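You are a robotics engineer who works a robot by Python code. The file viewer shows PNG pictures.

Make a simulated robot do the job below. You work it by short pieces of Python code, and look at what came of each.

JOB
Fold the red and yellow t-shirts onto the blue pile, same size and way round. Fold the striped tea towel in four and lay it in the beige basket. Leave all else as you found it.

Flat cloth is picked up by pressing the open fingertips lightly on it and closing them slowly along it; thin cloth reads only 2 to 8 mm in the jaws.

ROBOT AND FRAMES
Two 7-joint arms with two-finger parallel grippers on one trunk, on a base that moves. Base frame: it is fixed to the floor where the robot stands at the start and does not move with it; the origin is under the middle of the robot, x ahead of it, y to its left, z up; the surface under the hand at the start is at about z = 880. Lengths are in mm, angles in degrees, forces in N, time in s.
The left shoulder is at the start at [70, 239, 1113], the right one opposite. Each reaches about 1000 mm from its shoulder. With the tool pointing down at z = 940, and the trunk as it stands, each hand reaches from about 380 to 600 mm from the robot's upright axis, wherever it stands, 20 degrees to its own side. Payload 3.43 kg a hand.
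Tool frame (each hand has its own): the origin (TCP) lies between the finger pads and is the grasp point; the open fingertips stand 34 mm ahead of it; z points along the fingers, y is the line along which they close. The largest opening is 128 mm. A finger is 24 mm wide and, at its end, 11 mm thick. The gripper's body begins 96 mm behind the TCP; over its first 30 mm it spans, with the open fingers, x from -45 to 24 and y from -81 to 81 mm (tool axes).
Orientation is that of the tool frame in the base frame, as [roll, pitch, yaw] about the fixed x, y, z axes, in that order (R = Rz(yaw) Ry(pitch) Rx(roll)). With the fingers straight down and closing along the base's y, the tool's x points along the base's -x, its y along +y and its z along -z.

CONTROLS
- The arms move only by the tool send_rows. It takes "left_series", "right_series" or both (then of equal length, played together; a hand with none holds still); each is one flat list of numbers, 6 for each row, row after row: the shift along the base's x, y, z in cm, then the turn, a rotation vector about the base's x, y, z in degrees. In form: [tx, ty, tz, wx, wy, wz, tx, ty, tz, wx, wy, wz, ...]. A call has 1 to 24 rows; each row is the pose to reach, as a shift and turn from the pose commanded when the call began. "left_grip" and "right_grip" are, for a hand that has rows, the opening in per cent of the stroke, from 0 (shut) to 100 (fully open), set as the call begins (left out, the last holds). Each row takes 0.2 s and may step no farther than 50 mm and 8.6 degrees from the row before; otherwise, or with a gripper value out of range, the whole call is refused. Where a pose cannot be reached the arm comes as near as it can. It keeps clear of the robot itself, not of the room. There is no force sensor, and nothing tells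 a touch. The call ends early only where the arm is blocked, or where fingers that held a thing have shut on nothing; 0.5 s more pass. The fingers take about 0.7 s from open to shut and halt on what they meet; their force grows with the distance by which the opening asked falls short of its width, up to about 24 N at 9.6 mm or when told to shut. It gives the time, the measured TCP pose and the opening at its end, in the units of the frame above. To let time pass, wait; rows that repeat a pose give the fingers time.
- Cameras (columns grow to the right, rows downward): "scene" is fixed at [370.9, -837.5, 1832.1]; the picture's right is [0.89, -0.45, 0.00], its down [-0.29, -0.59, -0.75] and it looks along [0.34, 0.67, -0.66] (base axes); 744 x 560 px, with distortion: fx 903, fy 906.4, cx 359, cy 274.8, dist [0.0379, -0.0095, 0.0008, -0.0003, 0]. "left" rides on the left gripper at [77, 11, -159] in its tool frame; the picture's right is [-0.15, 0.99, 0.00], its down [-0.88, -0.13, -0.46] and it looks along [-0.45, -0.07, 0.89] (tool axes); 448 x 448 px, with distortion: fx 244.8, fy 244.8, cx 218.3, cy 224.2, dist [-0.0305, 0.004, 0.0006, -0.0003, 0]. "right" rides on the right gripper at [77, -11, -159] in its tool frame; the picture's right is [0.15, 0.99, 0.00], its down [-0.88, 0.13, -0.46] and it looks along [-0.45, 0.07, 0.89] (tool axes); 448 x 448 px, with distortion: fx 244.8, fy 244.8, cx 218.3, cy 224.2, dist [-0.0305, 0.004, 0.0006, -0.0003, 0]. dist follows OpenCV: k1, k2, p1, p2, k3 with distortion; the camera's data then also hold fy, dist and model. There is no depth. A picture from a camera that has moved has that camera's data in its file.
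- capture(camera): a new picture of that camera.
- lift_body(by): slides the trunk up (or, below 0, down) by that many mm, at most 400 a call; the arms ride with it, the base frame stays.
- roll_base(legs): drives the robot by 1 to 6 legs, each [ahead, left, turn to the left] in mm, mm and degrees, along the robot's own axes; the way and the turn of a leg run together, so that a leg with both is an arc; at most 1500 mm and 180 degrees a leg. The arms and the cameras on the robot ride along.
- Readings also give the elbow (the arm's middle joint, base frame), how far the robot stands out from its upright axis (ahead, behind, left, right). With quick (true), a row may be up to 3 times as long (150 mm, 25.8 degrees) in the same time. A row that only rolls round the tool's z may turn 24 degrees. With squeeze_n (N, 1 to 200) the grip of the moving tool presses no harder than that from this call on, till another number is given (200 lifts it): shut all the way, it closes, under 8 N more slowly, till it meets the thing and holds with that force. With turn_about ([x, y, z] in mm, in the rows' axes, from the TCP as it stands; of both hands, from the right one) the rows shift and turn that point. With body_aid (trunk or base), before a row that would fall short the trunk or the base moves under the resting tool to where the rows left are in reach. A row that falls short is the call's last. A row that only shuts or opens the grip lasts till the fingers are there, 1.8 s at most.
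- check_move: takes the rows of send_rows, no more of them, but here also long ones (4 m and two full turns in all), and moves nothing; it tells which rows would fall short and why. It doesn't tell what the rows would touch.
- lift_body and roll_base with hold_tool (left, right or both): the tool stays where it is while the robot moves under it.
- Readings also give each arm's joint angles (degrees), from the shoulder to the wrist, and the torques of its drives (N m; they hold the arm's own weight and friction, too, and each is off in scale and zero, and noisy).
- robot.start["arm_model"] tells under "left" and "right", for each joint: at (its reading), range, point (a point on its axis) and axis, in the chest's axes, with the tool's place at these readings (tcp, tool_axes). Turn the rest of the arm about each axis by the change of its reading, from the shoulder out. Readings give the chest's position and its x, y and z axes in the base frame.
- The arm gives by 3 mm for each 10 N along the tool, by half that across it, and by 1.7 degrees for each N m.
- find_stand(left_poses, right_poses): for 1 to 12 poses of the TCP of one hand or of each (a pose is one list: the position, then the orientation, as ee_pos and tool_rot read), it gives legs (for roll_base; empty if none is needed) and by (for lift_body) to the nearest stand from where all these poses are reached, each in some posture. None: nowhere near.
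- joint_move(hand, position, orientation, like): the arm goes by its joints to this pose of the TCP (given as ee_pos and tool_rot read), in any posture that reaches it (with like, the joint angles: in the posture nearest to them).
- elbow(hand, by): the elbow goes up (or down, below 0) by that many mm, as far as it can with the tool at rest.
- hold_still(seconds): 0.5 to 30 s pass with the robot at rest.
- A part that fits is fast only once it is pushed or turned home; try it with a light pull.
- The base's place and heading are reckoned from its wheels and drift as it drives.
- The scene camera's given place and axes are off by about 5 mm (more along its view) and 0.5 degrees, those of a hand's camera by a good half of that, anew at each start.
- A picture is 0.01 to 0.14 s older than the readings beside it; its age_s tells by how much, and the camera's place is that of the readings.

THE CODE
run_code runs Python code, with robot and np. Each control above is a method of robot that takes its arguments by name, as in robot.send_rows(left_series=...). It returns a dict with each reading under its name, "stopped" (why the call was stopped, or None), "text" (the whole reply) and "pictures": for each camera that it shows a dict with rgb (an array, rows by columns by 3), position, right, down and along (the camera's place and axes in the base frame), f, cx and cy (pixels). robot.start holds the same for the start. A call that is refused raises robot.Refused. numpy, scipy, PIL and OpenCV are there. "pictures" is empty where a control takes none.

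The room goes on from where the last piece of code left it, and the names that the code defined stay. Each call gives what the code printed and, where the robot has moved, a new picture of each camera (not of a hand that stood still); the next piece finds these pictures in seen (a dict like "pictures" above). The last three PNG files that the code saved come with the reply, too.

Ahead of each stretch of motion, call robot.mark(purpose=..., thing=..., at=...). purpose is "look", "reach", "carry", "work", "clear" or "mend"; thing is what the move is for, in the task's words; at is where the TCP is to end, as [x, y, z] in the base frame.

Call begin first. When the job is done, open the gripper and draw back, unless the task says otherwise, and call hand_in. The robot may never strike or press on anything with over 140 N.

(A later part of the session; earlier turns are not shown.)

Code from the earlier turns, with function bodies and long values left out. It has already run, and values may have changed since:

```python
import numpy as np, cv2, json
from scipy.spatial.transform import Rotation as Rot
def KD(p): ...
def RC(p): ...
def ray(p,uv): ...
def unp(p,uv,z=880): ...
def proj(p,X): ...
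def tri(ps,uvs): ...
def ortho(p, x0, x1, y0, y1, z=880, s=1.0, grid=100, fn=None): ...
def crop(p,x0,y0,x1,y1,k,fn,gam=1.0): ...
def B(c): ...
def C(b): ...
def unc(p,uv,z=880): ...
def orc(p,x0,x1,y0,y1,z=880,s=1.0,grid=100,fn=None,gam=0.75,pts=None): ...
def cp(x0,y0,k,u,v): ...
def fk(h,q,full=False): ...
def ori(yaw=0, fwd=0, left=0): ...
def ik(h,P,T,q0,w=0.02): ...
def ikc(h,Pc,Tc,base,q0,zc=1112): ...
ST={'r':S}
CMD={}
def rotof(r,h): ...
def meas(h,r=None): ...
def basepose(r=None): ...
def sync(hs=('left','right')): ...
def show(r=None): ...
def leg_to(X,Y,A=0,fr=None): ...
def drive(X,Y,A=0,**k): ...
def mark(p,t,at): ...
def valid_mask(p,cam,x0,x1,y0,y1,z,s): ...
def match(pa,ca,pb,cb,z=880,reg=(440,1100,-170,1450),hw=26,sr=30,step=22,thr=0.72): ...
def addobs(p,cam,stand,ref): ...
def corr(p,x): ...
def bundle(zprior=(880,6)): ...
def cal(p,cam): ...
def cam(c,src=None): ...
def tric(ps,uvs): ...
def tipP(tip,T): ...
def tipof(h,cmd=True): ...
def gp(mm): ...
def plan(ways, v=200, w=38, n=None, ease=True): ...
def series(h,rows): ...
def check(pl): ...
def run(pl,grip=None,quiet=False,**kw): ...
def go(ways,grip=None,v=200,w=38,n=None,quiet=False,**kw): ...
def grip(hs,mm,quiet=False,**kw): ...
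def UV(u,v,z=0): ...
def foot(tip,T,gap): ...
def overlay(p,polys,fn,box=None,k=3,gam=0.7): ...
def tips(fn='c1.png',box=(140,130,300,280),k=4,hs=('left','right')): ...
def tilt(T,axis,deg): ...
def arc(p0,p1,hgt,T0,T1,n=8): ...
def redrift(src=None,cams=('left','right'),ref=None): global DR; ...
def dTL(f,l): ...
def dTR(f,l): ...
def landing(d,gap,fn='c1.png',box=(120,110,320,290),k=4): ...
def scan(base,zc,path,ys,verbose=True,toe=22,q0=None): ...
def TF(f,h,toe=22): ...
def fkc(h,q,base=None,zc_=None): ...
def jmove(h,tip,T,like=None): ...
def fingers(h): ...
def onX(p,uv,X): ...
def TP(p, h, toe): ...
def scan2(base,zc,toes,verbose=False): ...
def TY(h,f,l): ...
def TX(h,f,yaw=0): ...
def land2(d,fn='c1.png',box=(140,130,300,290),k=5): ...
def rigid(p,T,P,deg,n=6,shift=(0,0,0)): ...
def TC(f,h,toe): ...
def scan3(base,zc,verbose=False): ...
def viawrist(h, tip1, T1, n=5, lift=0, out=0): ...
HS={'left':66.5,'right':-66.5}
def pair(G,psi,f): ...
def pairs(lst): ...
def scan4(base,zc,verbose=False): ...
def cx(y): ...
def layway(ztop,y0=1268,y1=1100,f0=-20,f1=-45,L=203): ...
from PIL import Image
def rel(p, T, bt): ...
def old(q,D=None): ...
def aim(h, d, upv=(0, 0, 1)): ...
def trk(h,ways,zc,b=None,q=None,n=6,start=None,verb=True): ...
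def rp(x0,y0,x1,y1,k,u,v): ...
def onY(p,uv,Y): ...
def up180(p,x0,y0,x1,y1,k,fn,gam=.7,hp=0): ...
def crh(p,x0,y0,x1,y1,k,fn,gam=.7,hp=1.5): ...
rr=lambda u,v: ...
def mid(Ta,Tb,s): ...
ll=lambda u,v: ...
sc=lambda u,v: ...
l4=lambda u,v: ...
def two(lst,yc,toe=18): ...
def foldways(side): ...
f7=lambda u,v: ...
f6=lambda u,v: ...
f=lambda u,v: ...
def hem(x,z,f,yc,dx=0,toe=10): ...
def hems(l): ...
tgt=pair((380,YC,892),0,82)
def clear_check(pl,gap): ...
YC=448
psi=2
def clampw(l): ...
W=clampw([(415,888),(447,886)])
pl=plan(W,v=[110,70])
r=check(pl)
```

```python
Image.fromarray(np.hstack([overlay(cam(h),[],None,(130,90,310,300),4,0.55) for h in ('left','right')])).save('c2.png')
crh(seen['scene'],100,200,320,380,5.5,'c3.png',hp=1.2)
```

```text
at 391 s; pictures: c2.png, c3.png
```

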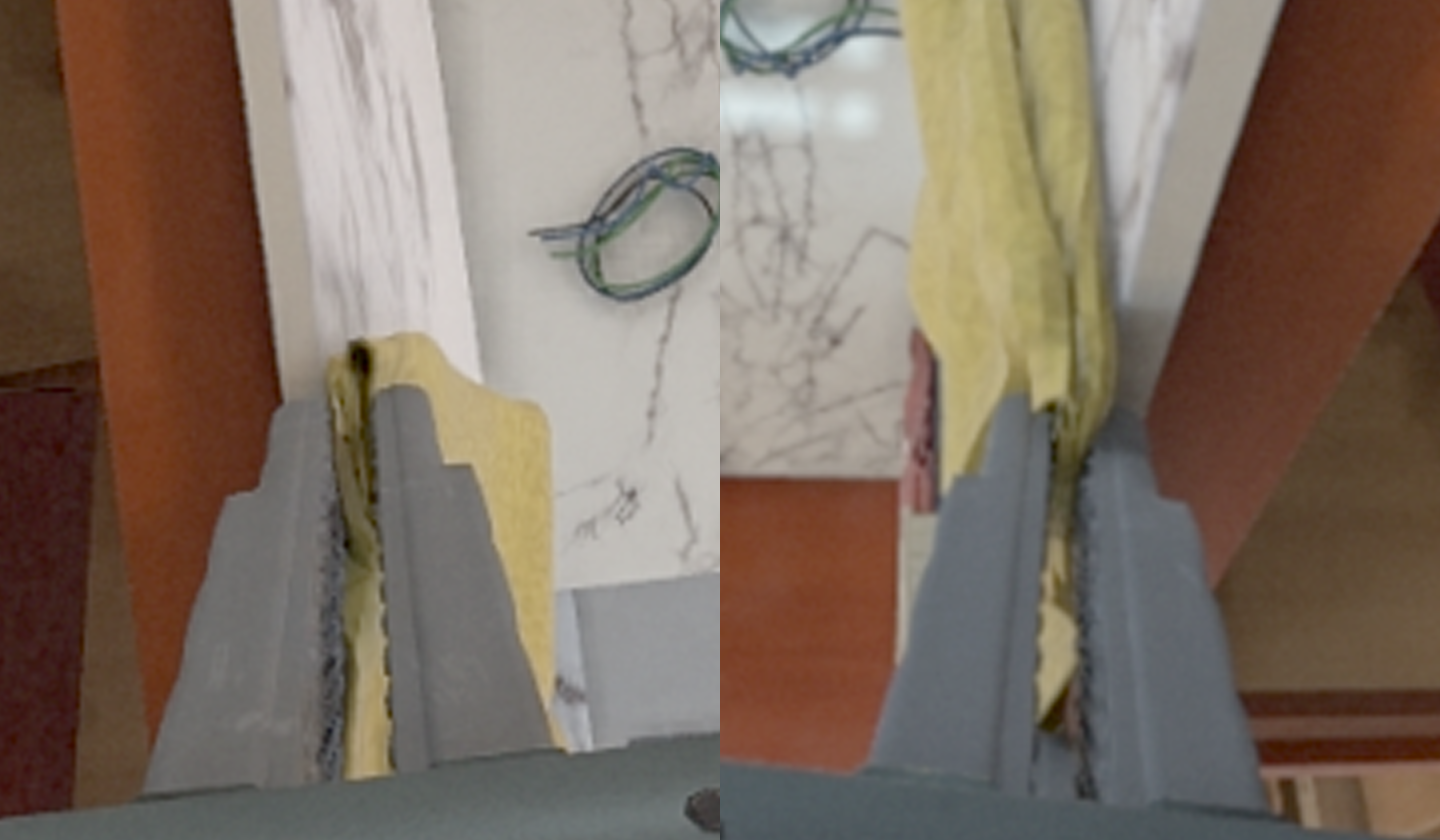

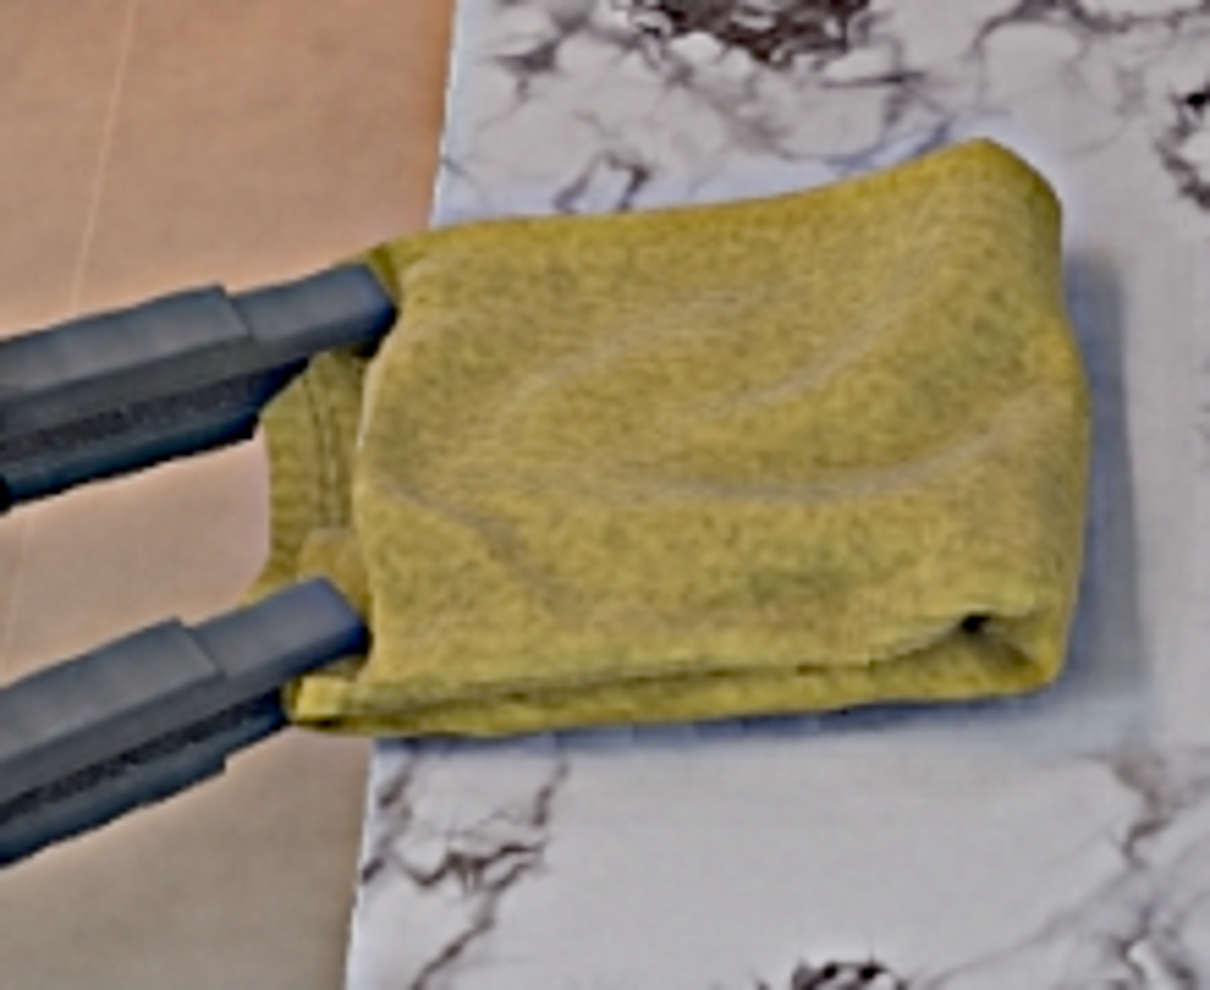

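```python
go(clampw([(424,887)]),v=60,quiet=True)
go(clampw([(425,897),(448,897)]),v=[15,50],grip=48,squeeze_n=200,quiet=True)
qa=robot.capture(camera='scene')['pictures']['scene']; crh(qa,100,200,320,380,5,'c1.png',hp=1.2)
Image.fromarray(np.hstack([overlay(cal(robot.capture(camera=h)['pictures'][h],h),[],None,(130,90,310,300),4,0.55) for h in ('left','right')])).save('c2.png'); show()
```

```text
t 393.2 stopped None base [-193.9  100.5   25.2] chest z 1250.1
  left [416.5 498.9 900.3] zdir [ 0.87  0.48 -0.13] ydir [0.14 0.01 0.99] gap 48.2 q [62, 25, -104, 101, -25, -86, 15] err [ 0.3  0.9 -0.9]
  right [423.5 361.9 900.5] zdir [ 0.79  0.6  -0.12] ydir [-0.14 -0.01 -0.99] gap 47.6 q [71, 21, -120, 108, -27, -85, 32] err [ 0.   0.9 -0.4]
at 394 s; pictures: scene, right, left, c1.png, c2.png
```

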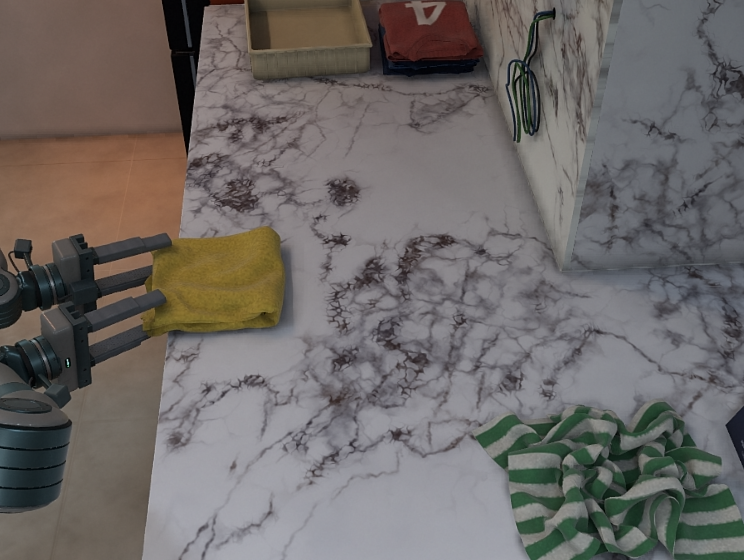

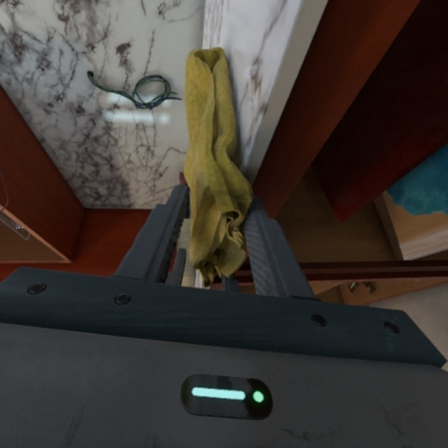

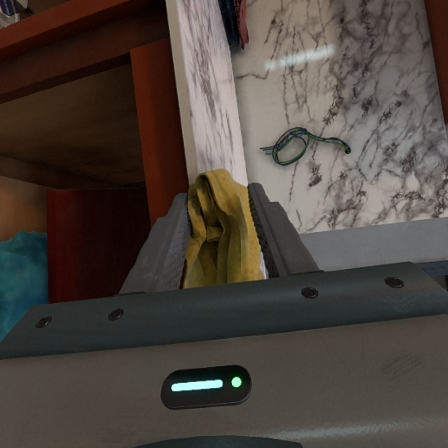

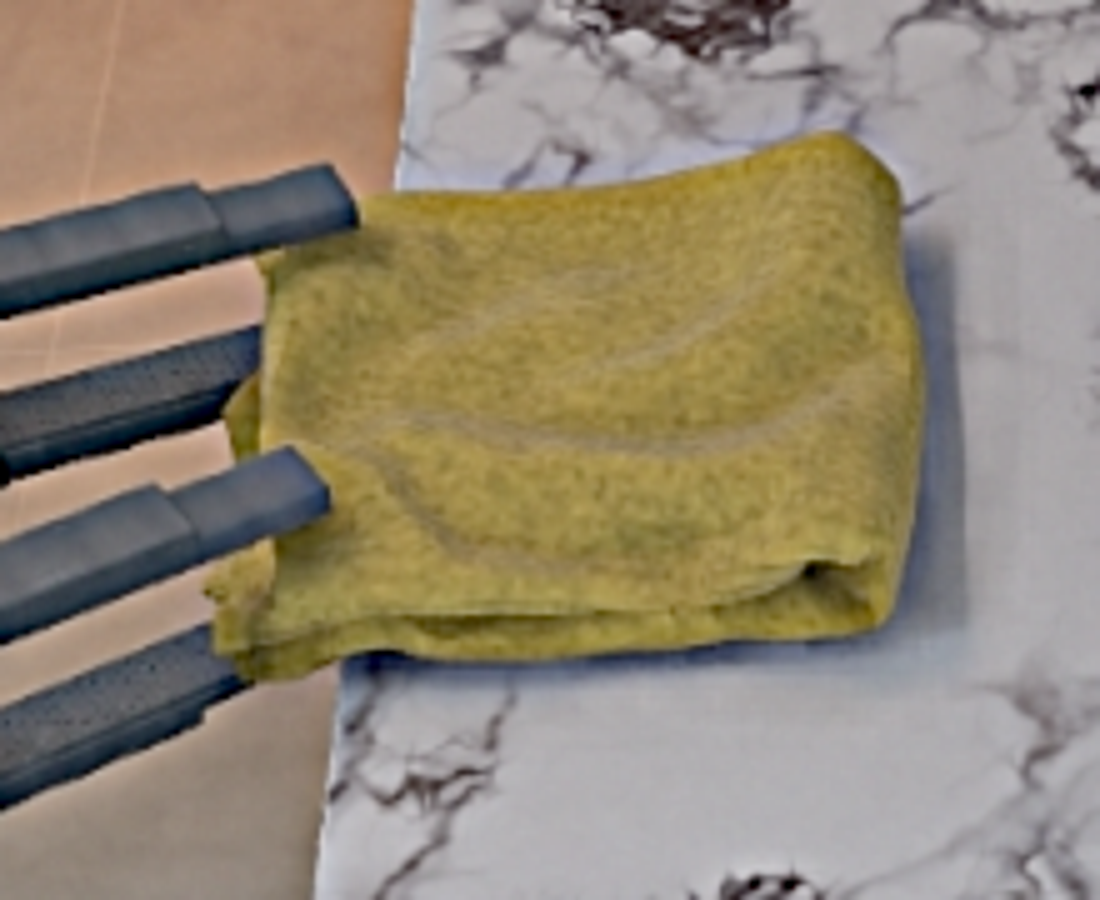

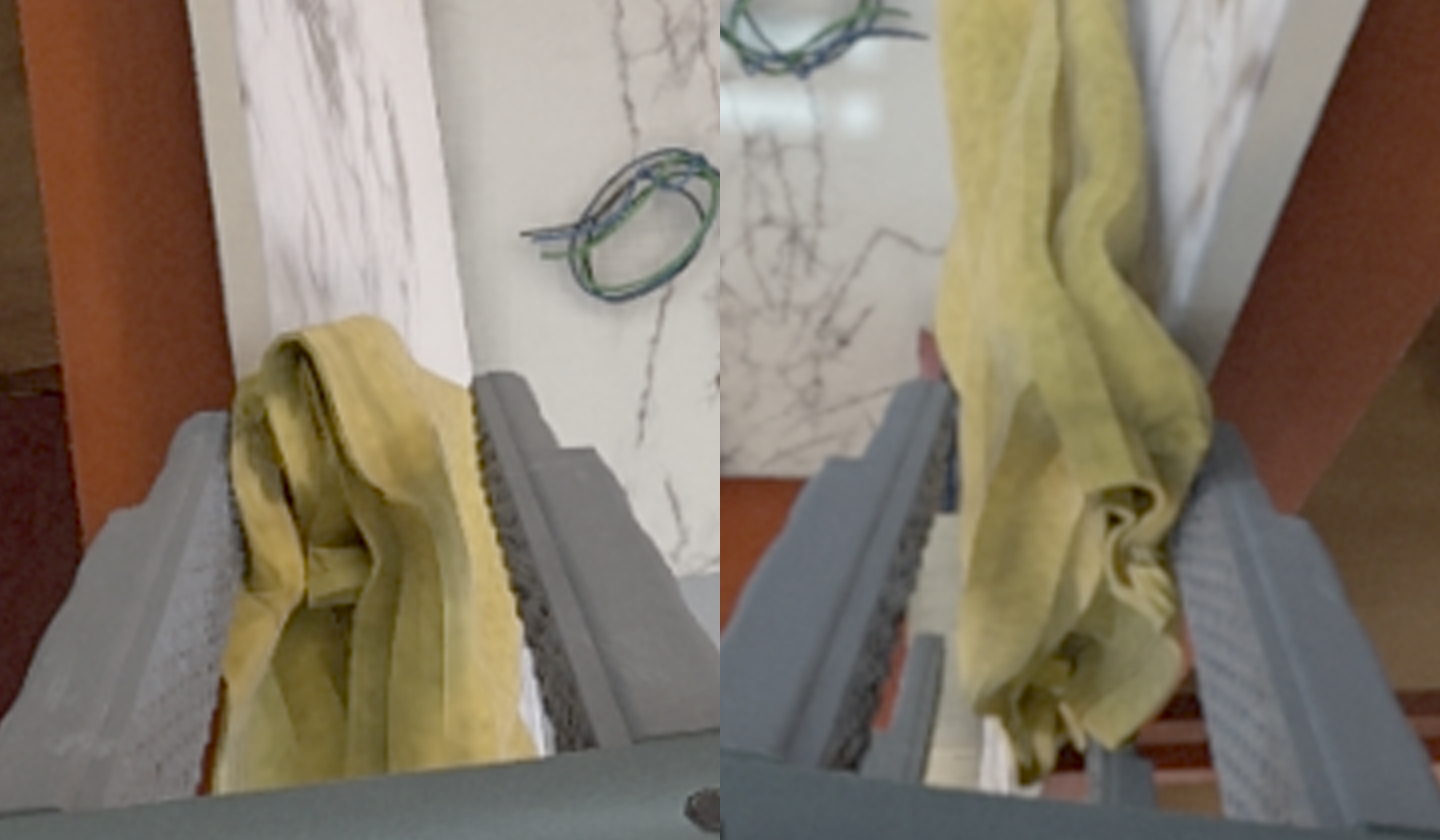

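```python
run(plan(clampw([(447,888)]),n=4),grip=0,squeeze_n=20,quiet=True)
grip(['left','right'],0,squeeze_n=20)
qa=robot.capture(camera='scene')['pictures']['scene']; crh(qa,100,200,320,380,5,'c1.png',hp=1.2)
liftp=[((449,YC,930),psi,72),((456,YC,1010),psi,50),((460,YC,1110),psi,26),((455,YC,1185),psi,18)]
W=pairs(liftp)
for h in W: trk(h,W[h],1250)
r=check(plan(W,v=150,w=34))
```

```text
t 395.7 stopped None base [-193.9  100.5   25.2] chest z 1248.9
  left [415.3 498.7 891.6] zdir [ 0.87  0.48 -0.13] ydir [0.14 0.01 0.99] gap 8.8 q [62, 25, -104, 100, -26, -86, 15] err [ 0.1  0.7 -0.6]
  right [422.3 361.8 891.4] zdir [ 0.79  0.6  -0.11] ydir [-0.14 -0.01 -0.99] gap 7.8 q [71, 21, -122, 107, -28, -85, 33] err [-0.1  0.7 -0.5]
left [447. 514. 930.] [  68.   26. -101.  106.  -10.  -86.    5.] 0.0 0.0 elbow [  34.  649. 1098.]
left [ 454.  514. 1010.] [ 82.  24. -93. 107.  26. -90. -16.] 0.0 0.0 elbow [  67.  651. 1194.]
left [ 458.  514. 1110.] [  95.   17.  -85.   89.   58. -100.  -40.] 0.0 0.0 elbow [ 105.  611. 1288.]
left [ 453.  514. 1185.] [ 101.   13.  -83.   78.   66. -107.  -50.] 0.0 0.0 elbow [ 116.  583. 1340.]
right [451. 382. 930.] [  77.   24. -117.  113.  -14.  -79.   32.] 0.0 0.0 elbow [ 386.  -52. 1144.]
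right [ 458.  382. 1010.] [  90.   30. -107.  118.   21.  -66.   29.] 0.0 0.0 elbow [ 401.  -87. 1244.]
right [ 462.  382. 1110.] [ 103.   33. -100.  108.   68.  -54.   11.] 0.0 0.0 elbow [ 392. -113. 1335.]
right [ 457.  382. 1185.] [108.  32. -94. 101.  88. -58.   1.] 0.0 0.0 elbow [ 383. -113. 1370.]
every row is in reach
at 396 s; pictures: scene, right, left, c1.png
```

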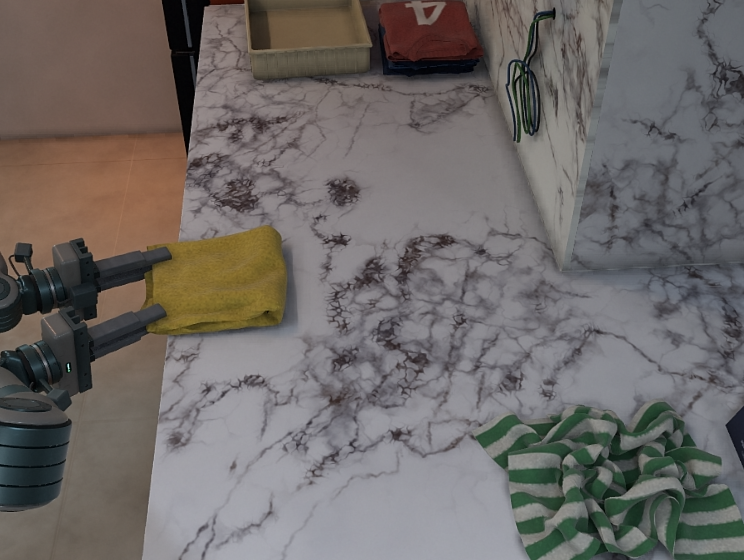

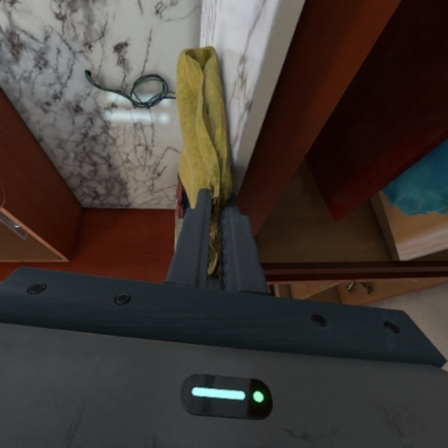

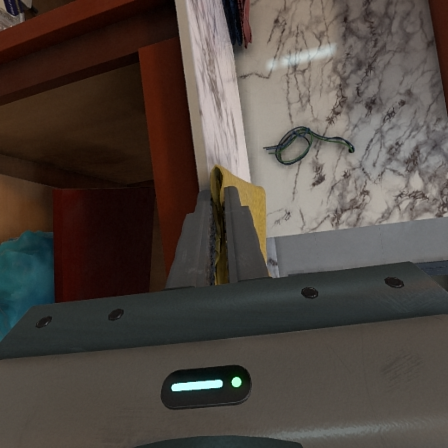

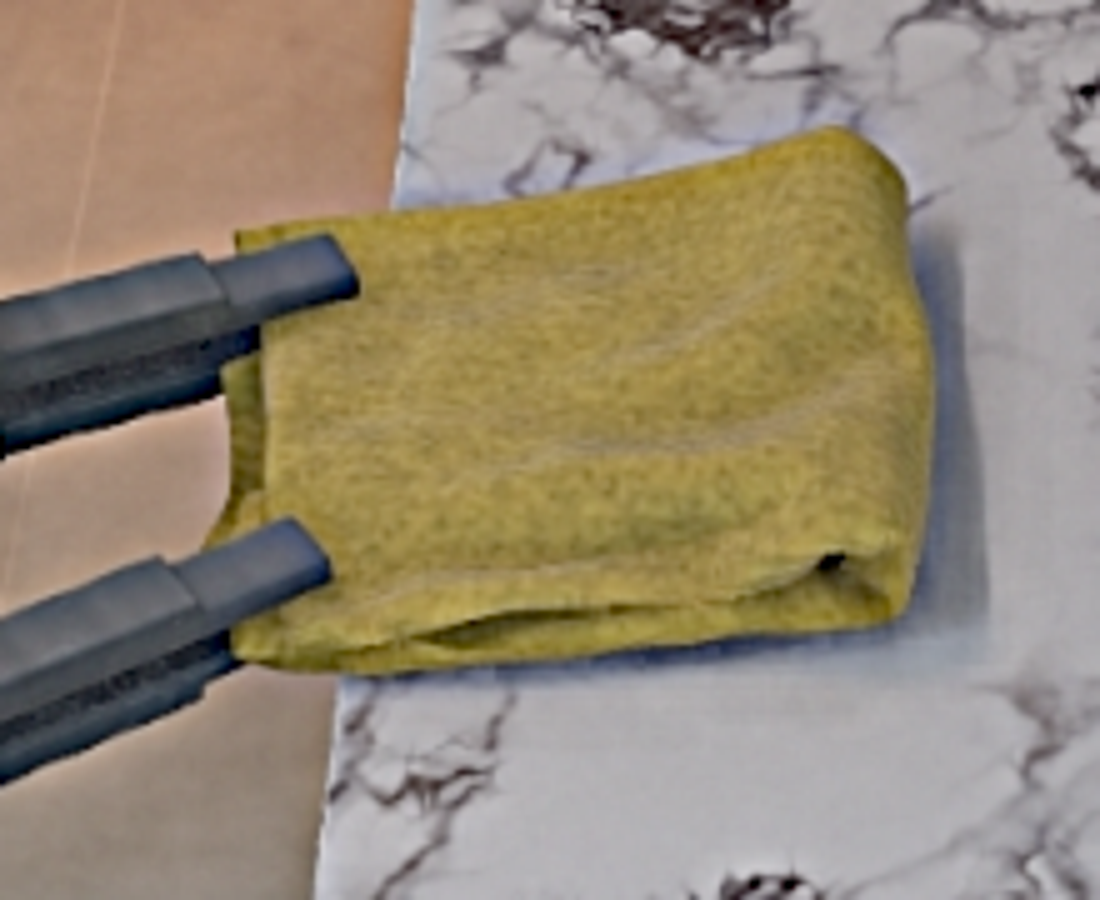

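```python
liftp=[((449,YC,930),psi,72),((458,YC,1010),psi,50),((466,YC,1100),psi,28),((455,YC,1175),psi,22)]
mark('carry','yellow t-shirt onto the pile',(950,1100,990))
go(pairs(liftp),v=[110,150,150,150],w=34,grip=0,squeeze_n=200)
qa=robot.capture(camera='scene')['pictures']['scene']; crh(qa,40,0,300,280,4,'c1.png',hp=1.0)
```

```text
t 399.3 stopped None base [-193.9  100.5   25.2] chest z 1249.5
  left [ 442.7  499.5 1202.3] zdir [ 0.32  0.47 -0.82] ydir [0.92 0.03 0.38] gap 8.7 q [103, 16, -86, 86, 67, -103, -43] err [ 0.9  0.9 -0.8]
  right [ 447.9  362.5 1200.4] zdir [ 0.28  0.58 -0.76] ydir [-0.93 -0.03 -0.37] gap 7.7 q [110, 33, -97, 106, 82, -56, 6] err [ 0.4  0.8 -0.4]
at 399 s; pictures: scene, right, left, c1.png
```

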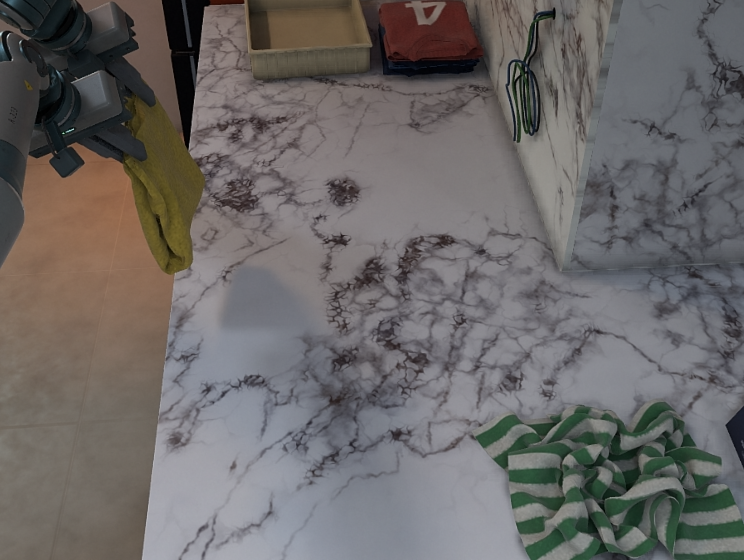

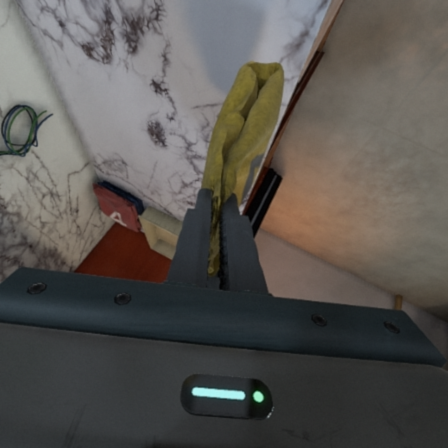

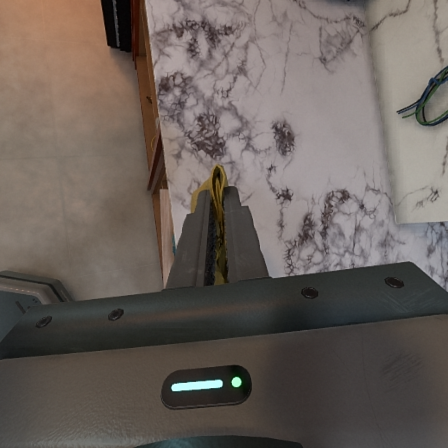

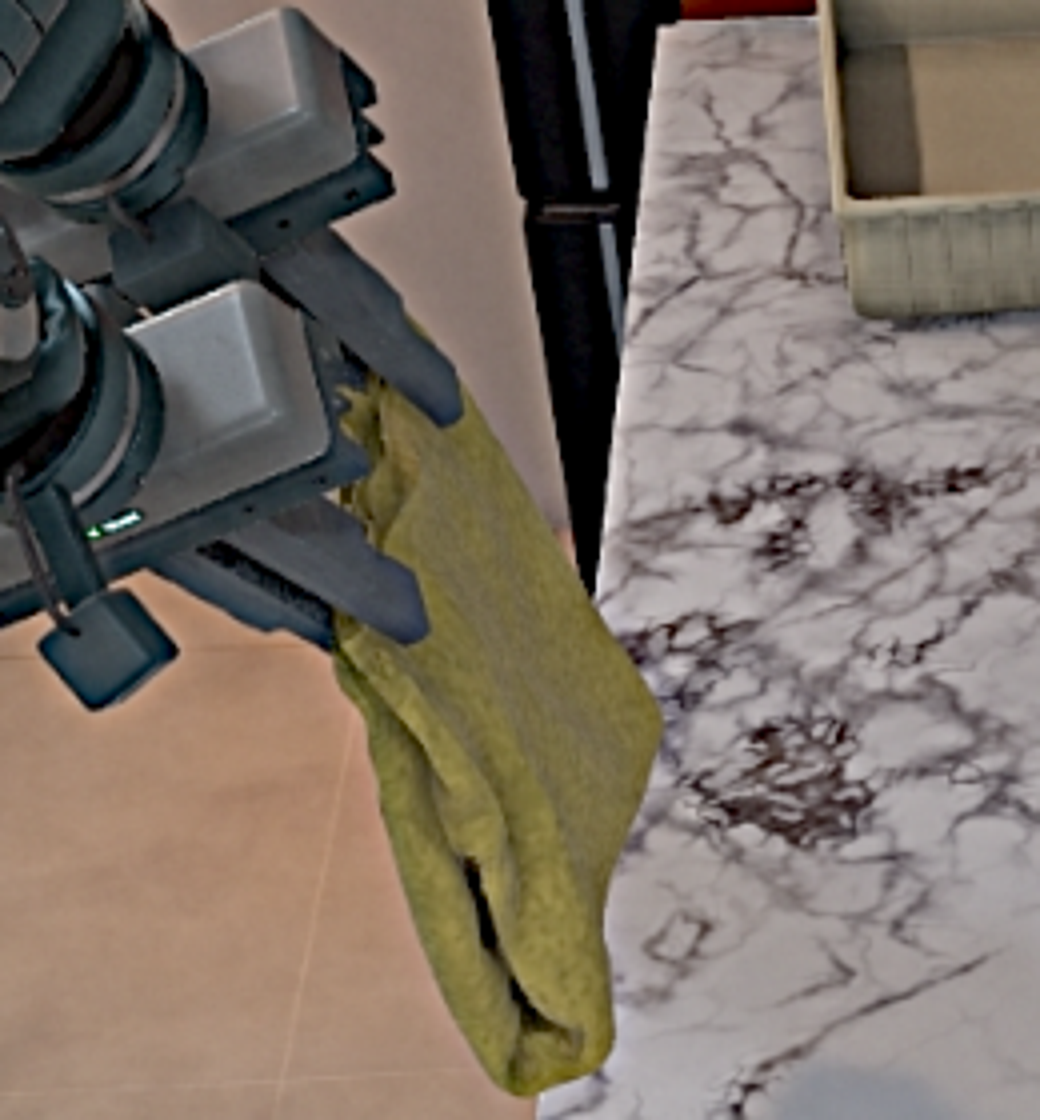

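```python
drive(143,985,0)
```

```text
t 406.4 stopped None base [138.1 981.8   1.7] chest z 1249.5
  left [ 878.7 1091.7 1202.2] zdir [ 0.48  0.3  -0.83] ydir [ 0.86 -0.34  0.37] gap 8.7 q [103, 16, -86, 85, 67, -103, -44] err [0. 0. 0.]
  right [ 828.8  963.8 1200.3] zdir [ 0.49  0.42 -0.76] ydir [-0.86  0.34 -0.37] gap 7.7 q [110, 33, -97, 106, 82, -56, 6] err [0. 0. 0.]
at 406 s; pictures: scene, right, left
```

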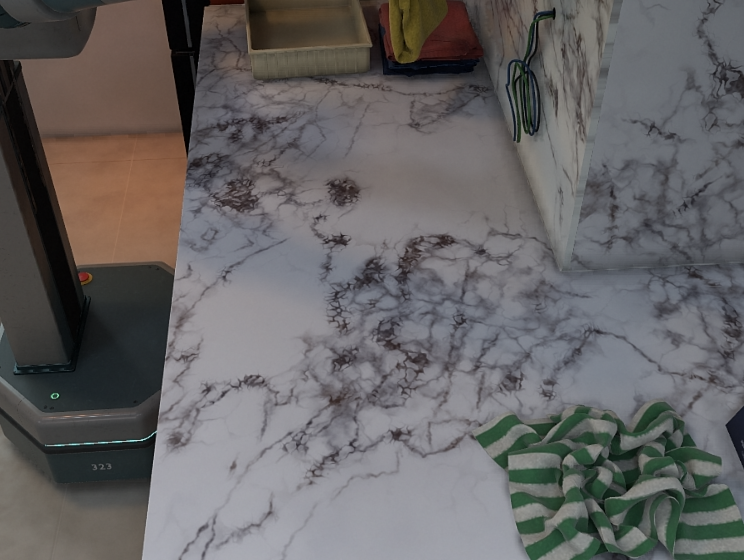

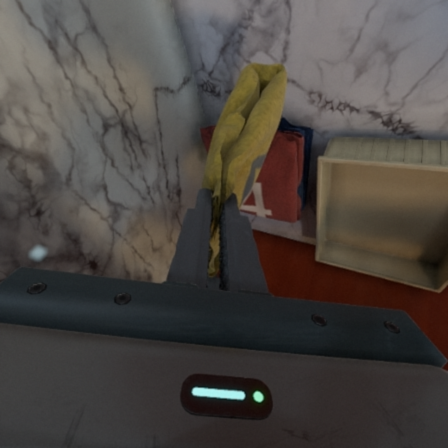

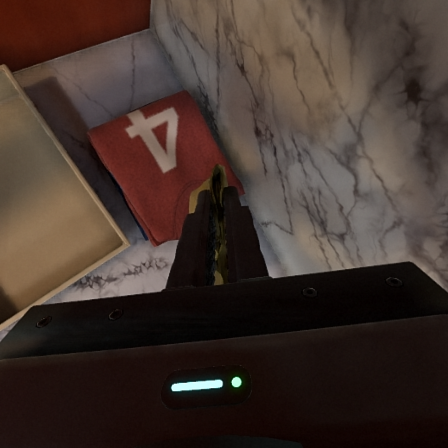

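```python
redrift()
print(tipof('left'),tipof('right'))
crh(seen['scene'],330,0,530,160,6,'c1.png',hp=1.0)
a=orc(cam('left'),780,1100,1020,1400,z=930,s=2.5,gam=.6,grid=50); b=orc(cam('right'),780,1100,1020,1400,z=930,s=2.5,gam=.6,grid=50)
Image.fromarray(np.hstack([a,b])).save('c2.png')
```

```text
n 91 extra drift [ 3.71  3.52 -0.42] median [5.8 2.7]
DR [  3.18 -23.42  -2.35]
[ 894.88289831 1101.93416971 1174.09350682] [ 845.61577625  978.17763255 1174.44118509]
at 406 s; pictures: c1.png, c2.png
```

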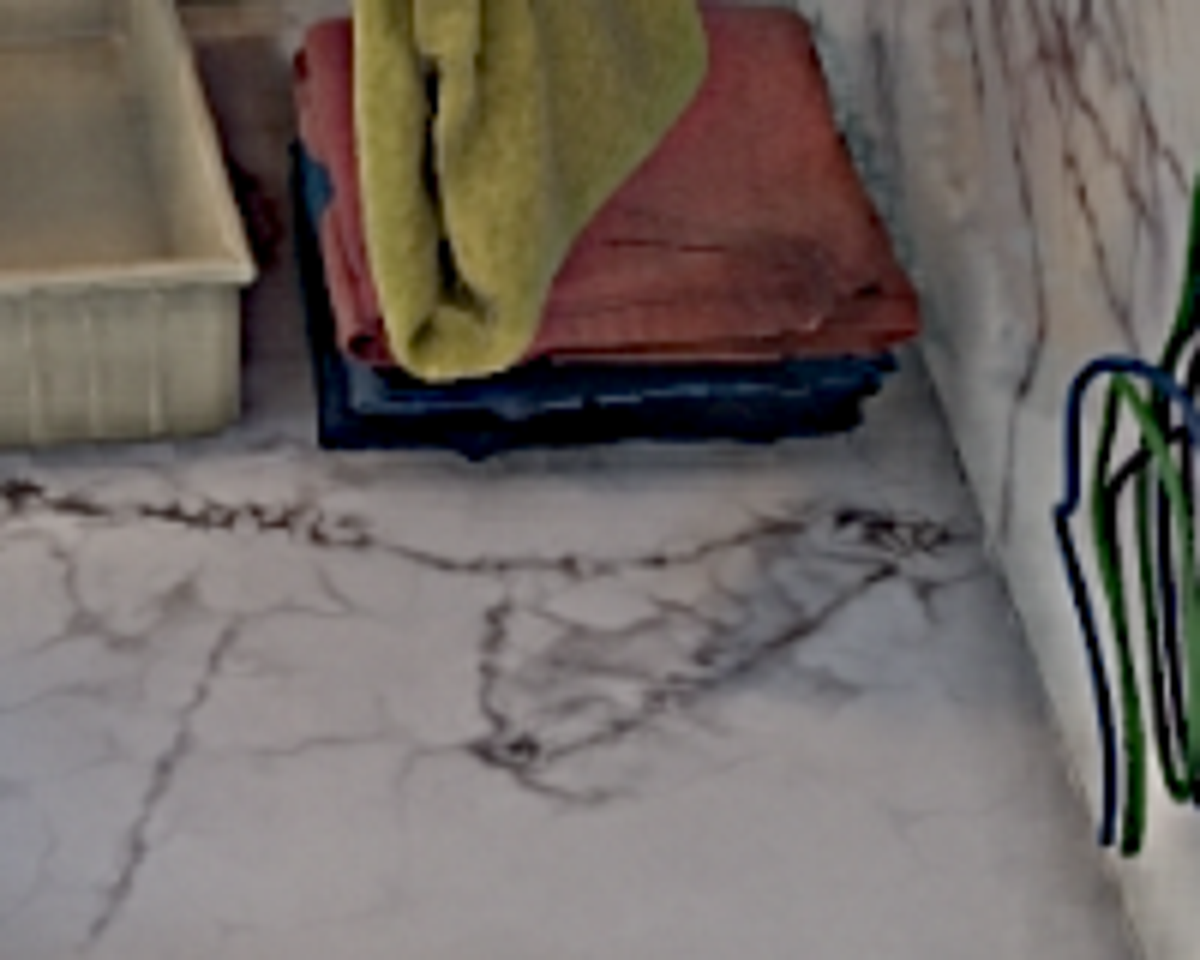

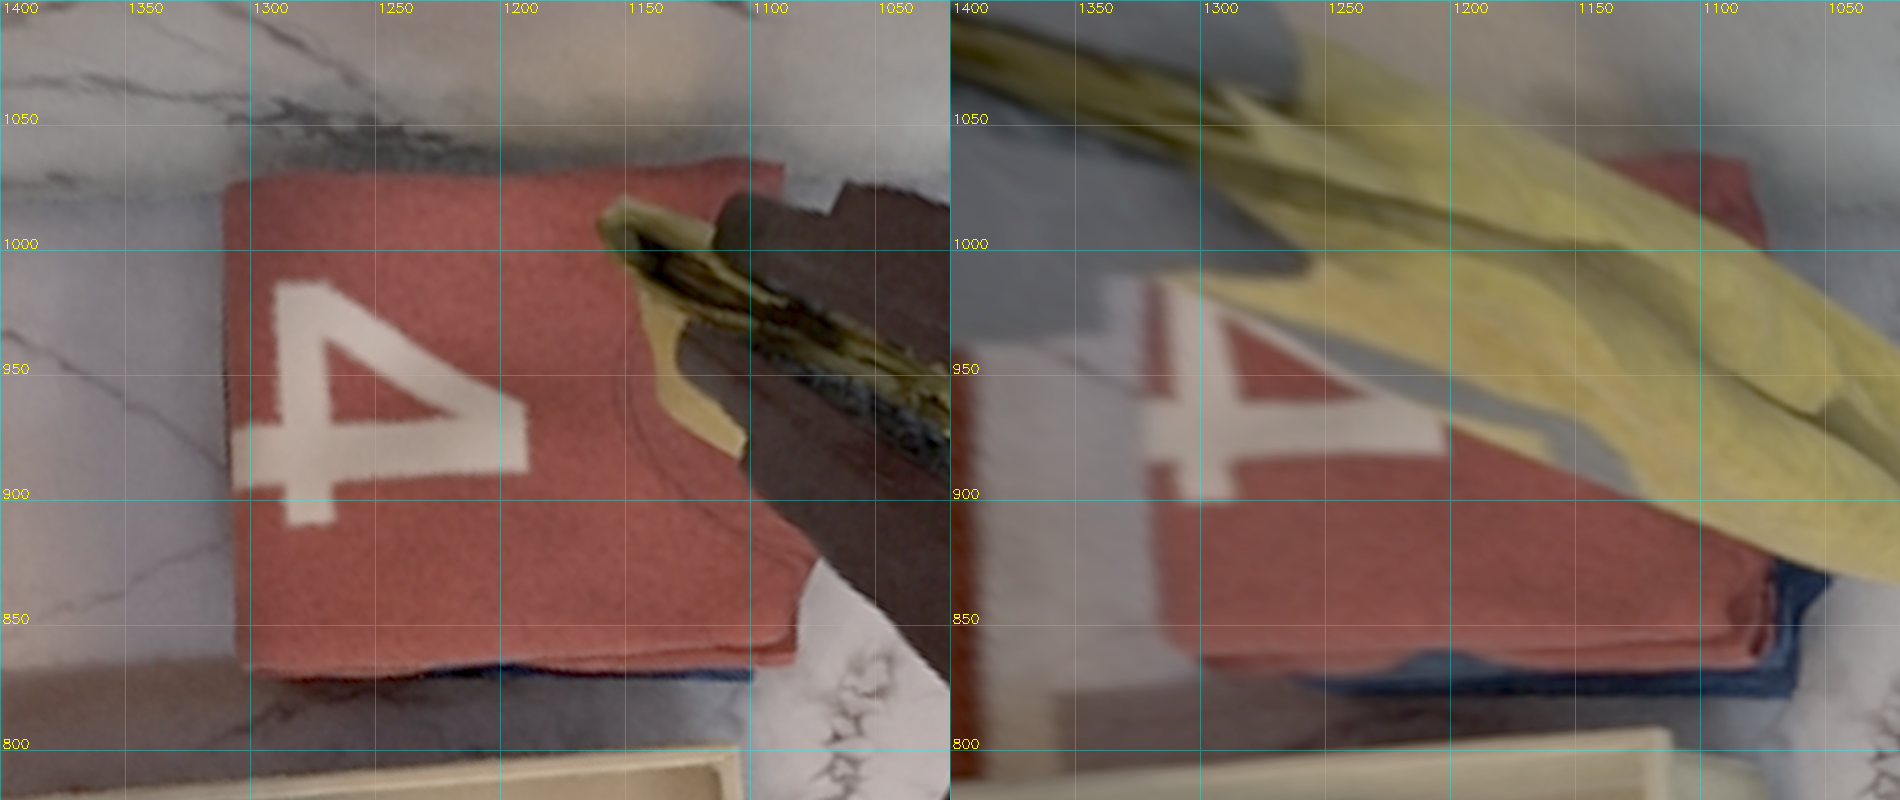

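```python
L=cam('left');R=cam('right');S=cam('scene')
def fromorc(p,X,Y,z): return proj(p,B(np.array([[X,Y,z]],float)))[0]
for a,b in [((912,1188.5),(918,1201)),((890,1285),(899,1306)),((891,1266),(900,1287)),((834,1082),(835,1078)),((1034,1087),(1037,1082)),((835,1305),(845,1315))]:
    print(tric([L,R],[fromorc(L,*a,930),fromorc(R,*b,930)]))
print('bottom',tric([S,R],[cp(330,0,6,450,378),(263,63)]))
print('bottom corners',tric([S,R],[cp(330,0,6,405,365),(283,66)]),tric([S,R],[cp(330,0,6,520,365),(246,65)]))
print('basket',tric([L,R],[(128,246),(318,157)]))
print(C(L['position']),C(R['position']))
```

```text
(array([ 910.1, 1185.6,  944.7]), [array([ 0.6, -0.1]), array([0.4, 0.1])])
(array([ 888.1, 1275.6,  952.6]), [array([ 0.9, -0.1]), array([0.6, 0.2])])
(array([ 888.9, 1257.5,  952.8]), [array([ 0.9, -0.1]), array([0.6, 0.2])])
(array([ 835.1, 1081.4,  925.5]), [array([ 0.6, -0.2]), array([0.6, 0.2])])
(array([1038.8, 1085.9,  924.8]), [array([ 1.1, -0.1]), array([1.1, 0.2])])
(array([ 838.1, 1298.1,  943.1]), [array([ 2.4, -0.2]), array([1.4, 0.7])])
bottom (array([864. , 941.8, 992.7]), [array([ 2.1, -1.1]), array([ 3.9, -1.5])])
bottom corners (array([845.8, 946.9, 992.7]), [array([-0.1,  0.1]), array([-0.1,  0. ])]) (array([885. , 942.4, 995.8]), [array([ 1.4, -0.9]), array([ 2.6, -1.1])])
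basket (array([ 802.3, 1104.4,  944.8]), [array([ 2.1, -0.5]), array([1.9, 0.8])])
[ 824.14643835 1110.14958783 1369.48028419] [ 750.15439652  828.72335831 1281.85786885]
at 406 s; pictures: none, as the robot has not moved
```

```python
def cy(y): return 937-(y-1085)*0.033
over=[((905,1125,1168),-56,3),((cy(1280),1280,1156),-88,-16)]
down=[((cy(1280),1280,1123),-88,-19),((cy(1262),1262,1086),-88,-25),((cy(1209),1209,1044),-88,-32),((cy(1160),1160,1000),-88,-40),((cy(1127),1127,966),-88,-45)]
W=pairs(over+down)
for h in W: trk(h,W[h],1249.5)
for h in W:
    print(h,[(p_-270*T[:,2]).round(0).tolist() for p_,T in W[h]])
r=check(plan(W,v=150,w=34))
```

```text
left [ 960. 1162. 1168.] [ 103.   17.  -89.   66.   73.  -93. -100.] 0.0 0.0 elbow [ 607. 1329. 1345.]
left [ 997. 1282. 1156.] [ 103.   25.  -94.   63.   71.  -85. -146.] 0.0 0.0 elbow [ 590. 1384. 1340.]
left [ 997. 1282. 1123.] [ 101.   24.  -96.   64.   68.  -84. -144.] 0.0 0.0 elbow [ 594. 1382. 1325.]
left [ 998. 1264. 1086.] [  99.   21.  -99.   65.   64.  -85. -140.] 0.0 0.0 elbow [ 606. 1358. 1309.]
left [ 999. 1211. 1044.] [  96.   12. -103.   61.   60.  -87. -136.] 0.0 0.0 elbow [ 624. 1295. 1286.]
left [1001. 1162. 1000.] [  91.    2. -108.   51.   56.  -88. -136.] 0.0 0.0 elbow [ 631. 1218. 1251.]
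left [1002. 1129.  966.] [  87.   -7. -111.   39.   54.  -87. -138.] 0.0 0.0 elbow [ 624. 1154. 1216.]
right [ 850. 1088. 1168.] [110.  14. -97.  92.  81. -66.  50.] 0.0 0.0 elbow [ 617.  687. 1392.]
right [ 864. 1278. 1156.] [106. -14. -96.  62.  76. -68.  87.] 0.0 0.0 elbow [ 604.  891. 1363.]
right [ 864. 1278. 1123.] [103. -12. -97.  66.  73. -64.  92.] 0.0 0.0 elbow [ 614.  877. 1344.]
right [ 865. 1260. 1086.] [100.  -6. -98.  75.  66. -58. 100.] 0.0 0.0 elbow [ 631.  834. 1317.]
right [ 866. 1207. 1044.] [ 94.   4. -99.  87.  56. -52. 108.] 0.0 0.0 elbow [ 644.  757. 1279.]
right [ 868. 1158. 1000.] [ 87.  14. -98.  94.  44. -45. 114.] 0.0 0.0 elbow [ 640.  686. 1223.]
right [ 869. 1125.  966.] [ 81.  20. -97.  96.  37. -39. 116.] 0.0 0.0 elbow [ 627.  643. 1181.]
left [[851.0, 1104.0, 1408.0], [877.0, 1212.0, 1387.0], [877.0, 1200.0, 1350.0], [879.0, 1158.0, 1304.0], [881.0, 1080.0, 1248.0], [884.0, 1004.0, 1184.0], [886.0, 955.0, 1136.0]]
right [[715.0, 1011.0, 1389.0], [711.0, 1211.0, 1369.0], [712.0, 1200.0, 1332.0], [713.0, 1161.0, 1286.0], [716.0, 1084.0, 1232.0], [718.0, 1010.0, 1169.0], [720.0, 963.0, 1122.0]]
every row is in reach
at 407 s; pictures: scene
```

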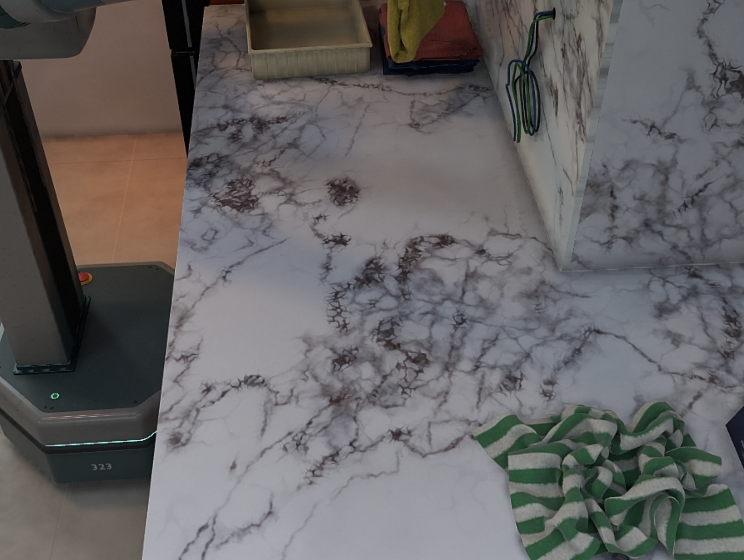

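```python
print(unc(L,(150,29),880),unc(L,(80,50),880),unc(L,(15,72),880))
print(unc(R,(260,229),880),unc(R,(312,243),880))
print(unc(S,(220,4),880),unc(S,(235,4),880))
print(ST['r']['stands out'],C(ST['r']['left_elbow']),ST['r']['left_joint angles'])
r=check(plan(pairs(over),v=150,w=34)); print({k:v for k,v in r.items() if k not in('pictures','text')})
```

```text
[1041.76852459 1470.74697321  880.        ] [ 896.14138644 1468.80892464  880.        ] [ 778.28326457 1464.55517849  880.        ]
[ 961.6150567  1460.87534393  880.        ] [ 802.76940578 1459.68387779  880.        ]
[ 459.54167825 1456.73588813  880.        ] [ 495.60471194 1454.79304695  880.        ]
[770.0, 300.0, 400.0, 510.0] [ 611.34153713 1320.46451107 1347.        ] [103.1, 15.8, -86.5, 85.3, 67.4, -102.9, -43.6]
every row is in reach
{'stopped': None, 'every row is in reach': ''}
at 407 s; pictures: scene
```

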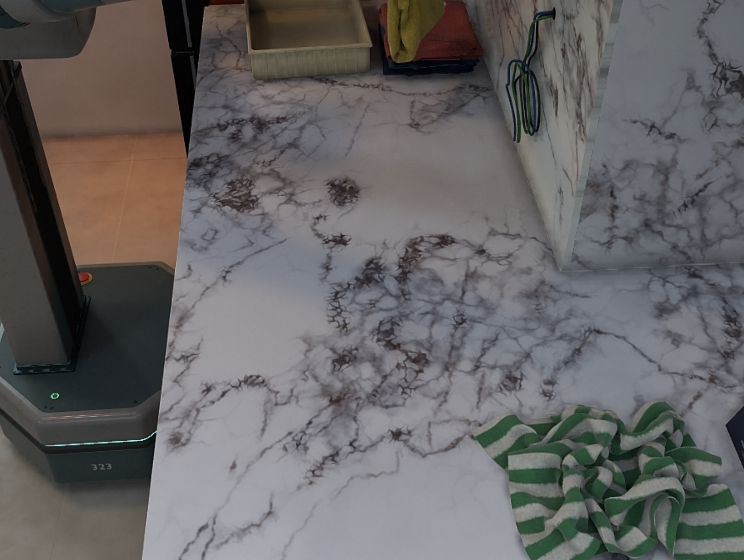

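```python
for bt in [(145,962,0),(145,962,1.5),(145,950,1.5),(138,965,0)]:
    o=[]
    for h in W:
        Rm=Rot.from_euler('z',bt[2]-basepose()[2],degrees=True).as_matrix(); b=basepose()
        st=(Rm@(tipof(h)-[b[0],b[1],0])+[bt[0],bt[1],0],Rm@CMD[h][1])
        q,w_=trk(h,W[h][:2],1249.5,b=bt,start=st,verb=False); q2,w2=trk(h,W[h][2:],1249.5,b=bt,q=q,start=W[h][1],verb=False)
        o.append((q[1].round(0),fkc(h,q,bt,1249.5)[2][3].round(0).tolist(),round(w_,1),round(w2,1),q2[3].round(0)))
    print(bt,o)
```

```text
(145, 962, 0) [(np.float64(30.0), [593.0, 1388.0, 1339.0], np.float64(0.0), np.float64(0.0), np.float64(49.0)), (np.float64(-19.0), [595.0, 894.0, 1359.0], np.float64(0.0), np.float64(0.0), np.float64(94.0))]
(145, 962, 1.5) [(np.float64(28.0), [590.0, 1383.0, 1339.0], np.float64(0.0), np.float64(0.0), np.float64(46.0)), (np.float64(-17.0), [603.0, 891.0, 1361.0], np.float64(0.0), np.float64(0.0), np.float64(96.0))]
(145, 950, 1.5) [(np.float64(29.0), [587.0, 1378.0, 1338.0], np.float64(0.0), np.float64(0.0), np.float64(48.0)), (np.float64(-19.0), [597.0, 893.0, 1358.0], np.float64(0.0), np.float64(0.0), np.float64(94.0))]
(138, 965, 0) [(np.float64(29.0), [590.0, 1383.0, 1338.0], np.float64(0.0), np.float64(0.0), np.float64(46.0)), (np.float64(-19.0), [588.0, 897.0, 1358.0], np.float64(0.0), np.float64(0.0), np.float64(93.0))]
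at 407 s; pictures: none, as the robot has not moved
```

```python
over=[((905,1125,1168),-56,0),((cy(1268),1268,1156),-88,-24)]
W=pairs(over)
for h in W: trk(h,W[h],1249.5)
pl=plan(W,v=140,w=30); r=check(pl)
mark('carry','yellow t-shirt onto the pile',(935,1127,990))
if 'every row' in r['text']: run(pl)
print(C(ST['r']['left_elbow']))
```

```text
left [ 960. 1162. 1168.] [ 103.   15.  -90.   63.   73.  -94. -102.] 0.0 0.0 elbow [ 610. 1315. 1348.]
left [ 997. 1270. 1156.] [ 104.   21.  -98.   62.   68.  -87. -145.] 0.0 0.0 elbow [ 599. 1356. 1346.]
right [ 850. 1088. 1168.] [109.  15. -96.  92.  83. -64.  50.] 0.0 0.0 elbow [ 617.  679. 1388.]
right [ 865. 1266. 1156.] [105.  -7. -94.  71.  73. -62.  94.] 0.0 0.0 elbow [ 620.  845. 1356.]
every row is in reach
t 410.9 stopped None base [138.2 981.8   1.7] chest z 1249.1
  left [ 982.4 1258.7 1183.4] zdir [ 0.44  0.37 -0.82] ydir [ 0.03 -0.92 -0.4 ] gap 8.6 q [107, 22, -102, 65, 71, -86, -143] err [ 0.   1.2 -0.3]
  right [ 845.4 1253.9 1181.3] zdir [ 0.56  0.35 -0.75] ydir [-0.04  0.91  0.4 ] gap 7.6 q [106, -7, -94, 73, 72, -63, 95] err [-0.   0.2 -0.1]
[ 595.55847035 1362.61774111 1361.        ]
at 411 s; pictures: scene, right, left
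```

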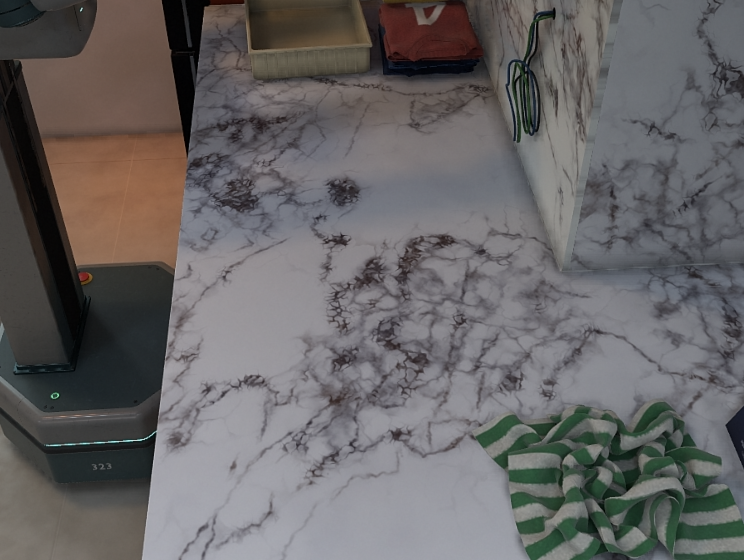

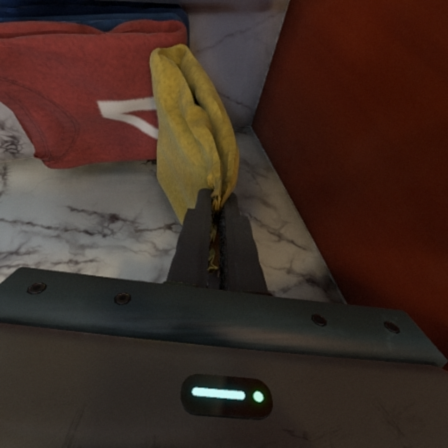

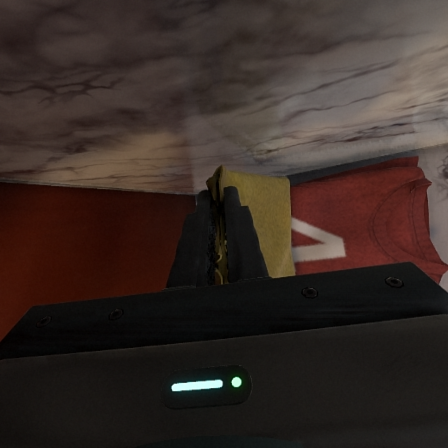

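```python
H12={k:cam(k) for k in seen}
crh(seen['scene'],340,0,520,110,7,'c1.png',hp=1.0)
Image.fromarray(np.hstack([overlay(cam(h),[],None,(60,0,380,300),2,0.55) for h in ('left','right')])).save('c2.png')
```

```text
at 411 s; pictures: c1.png, c2.png
```

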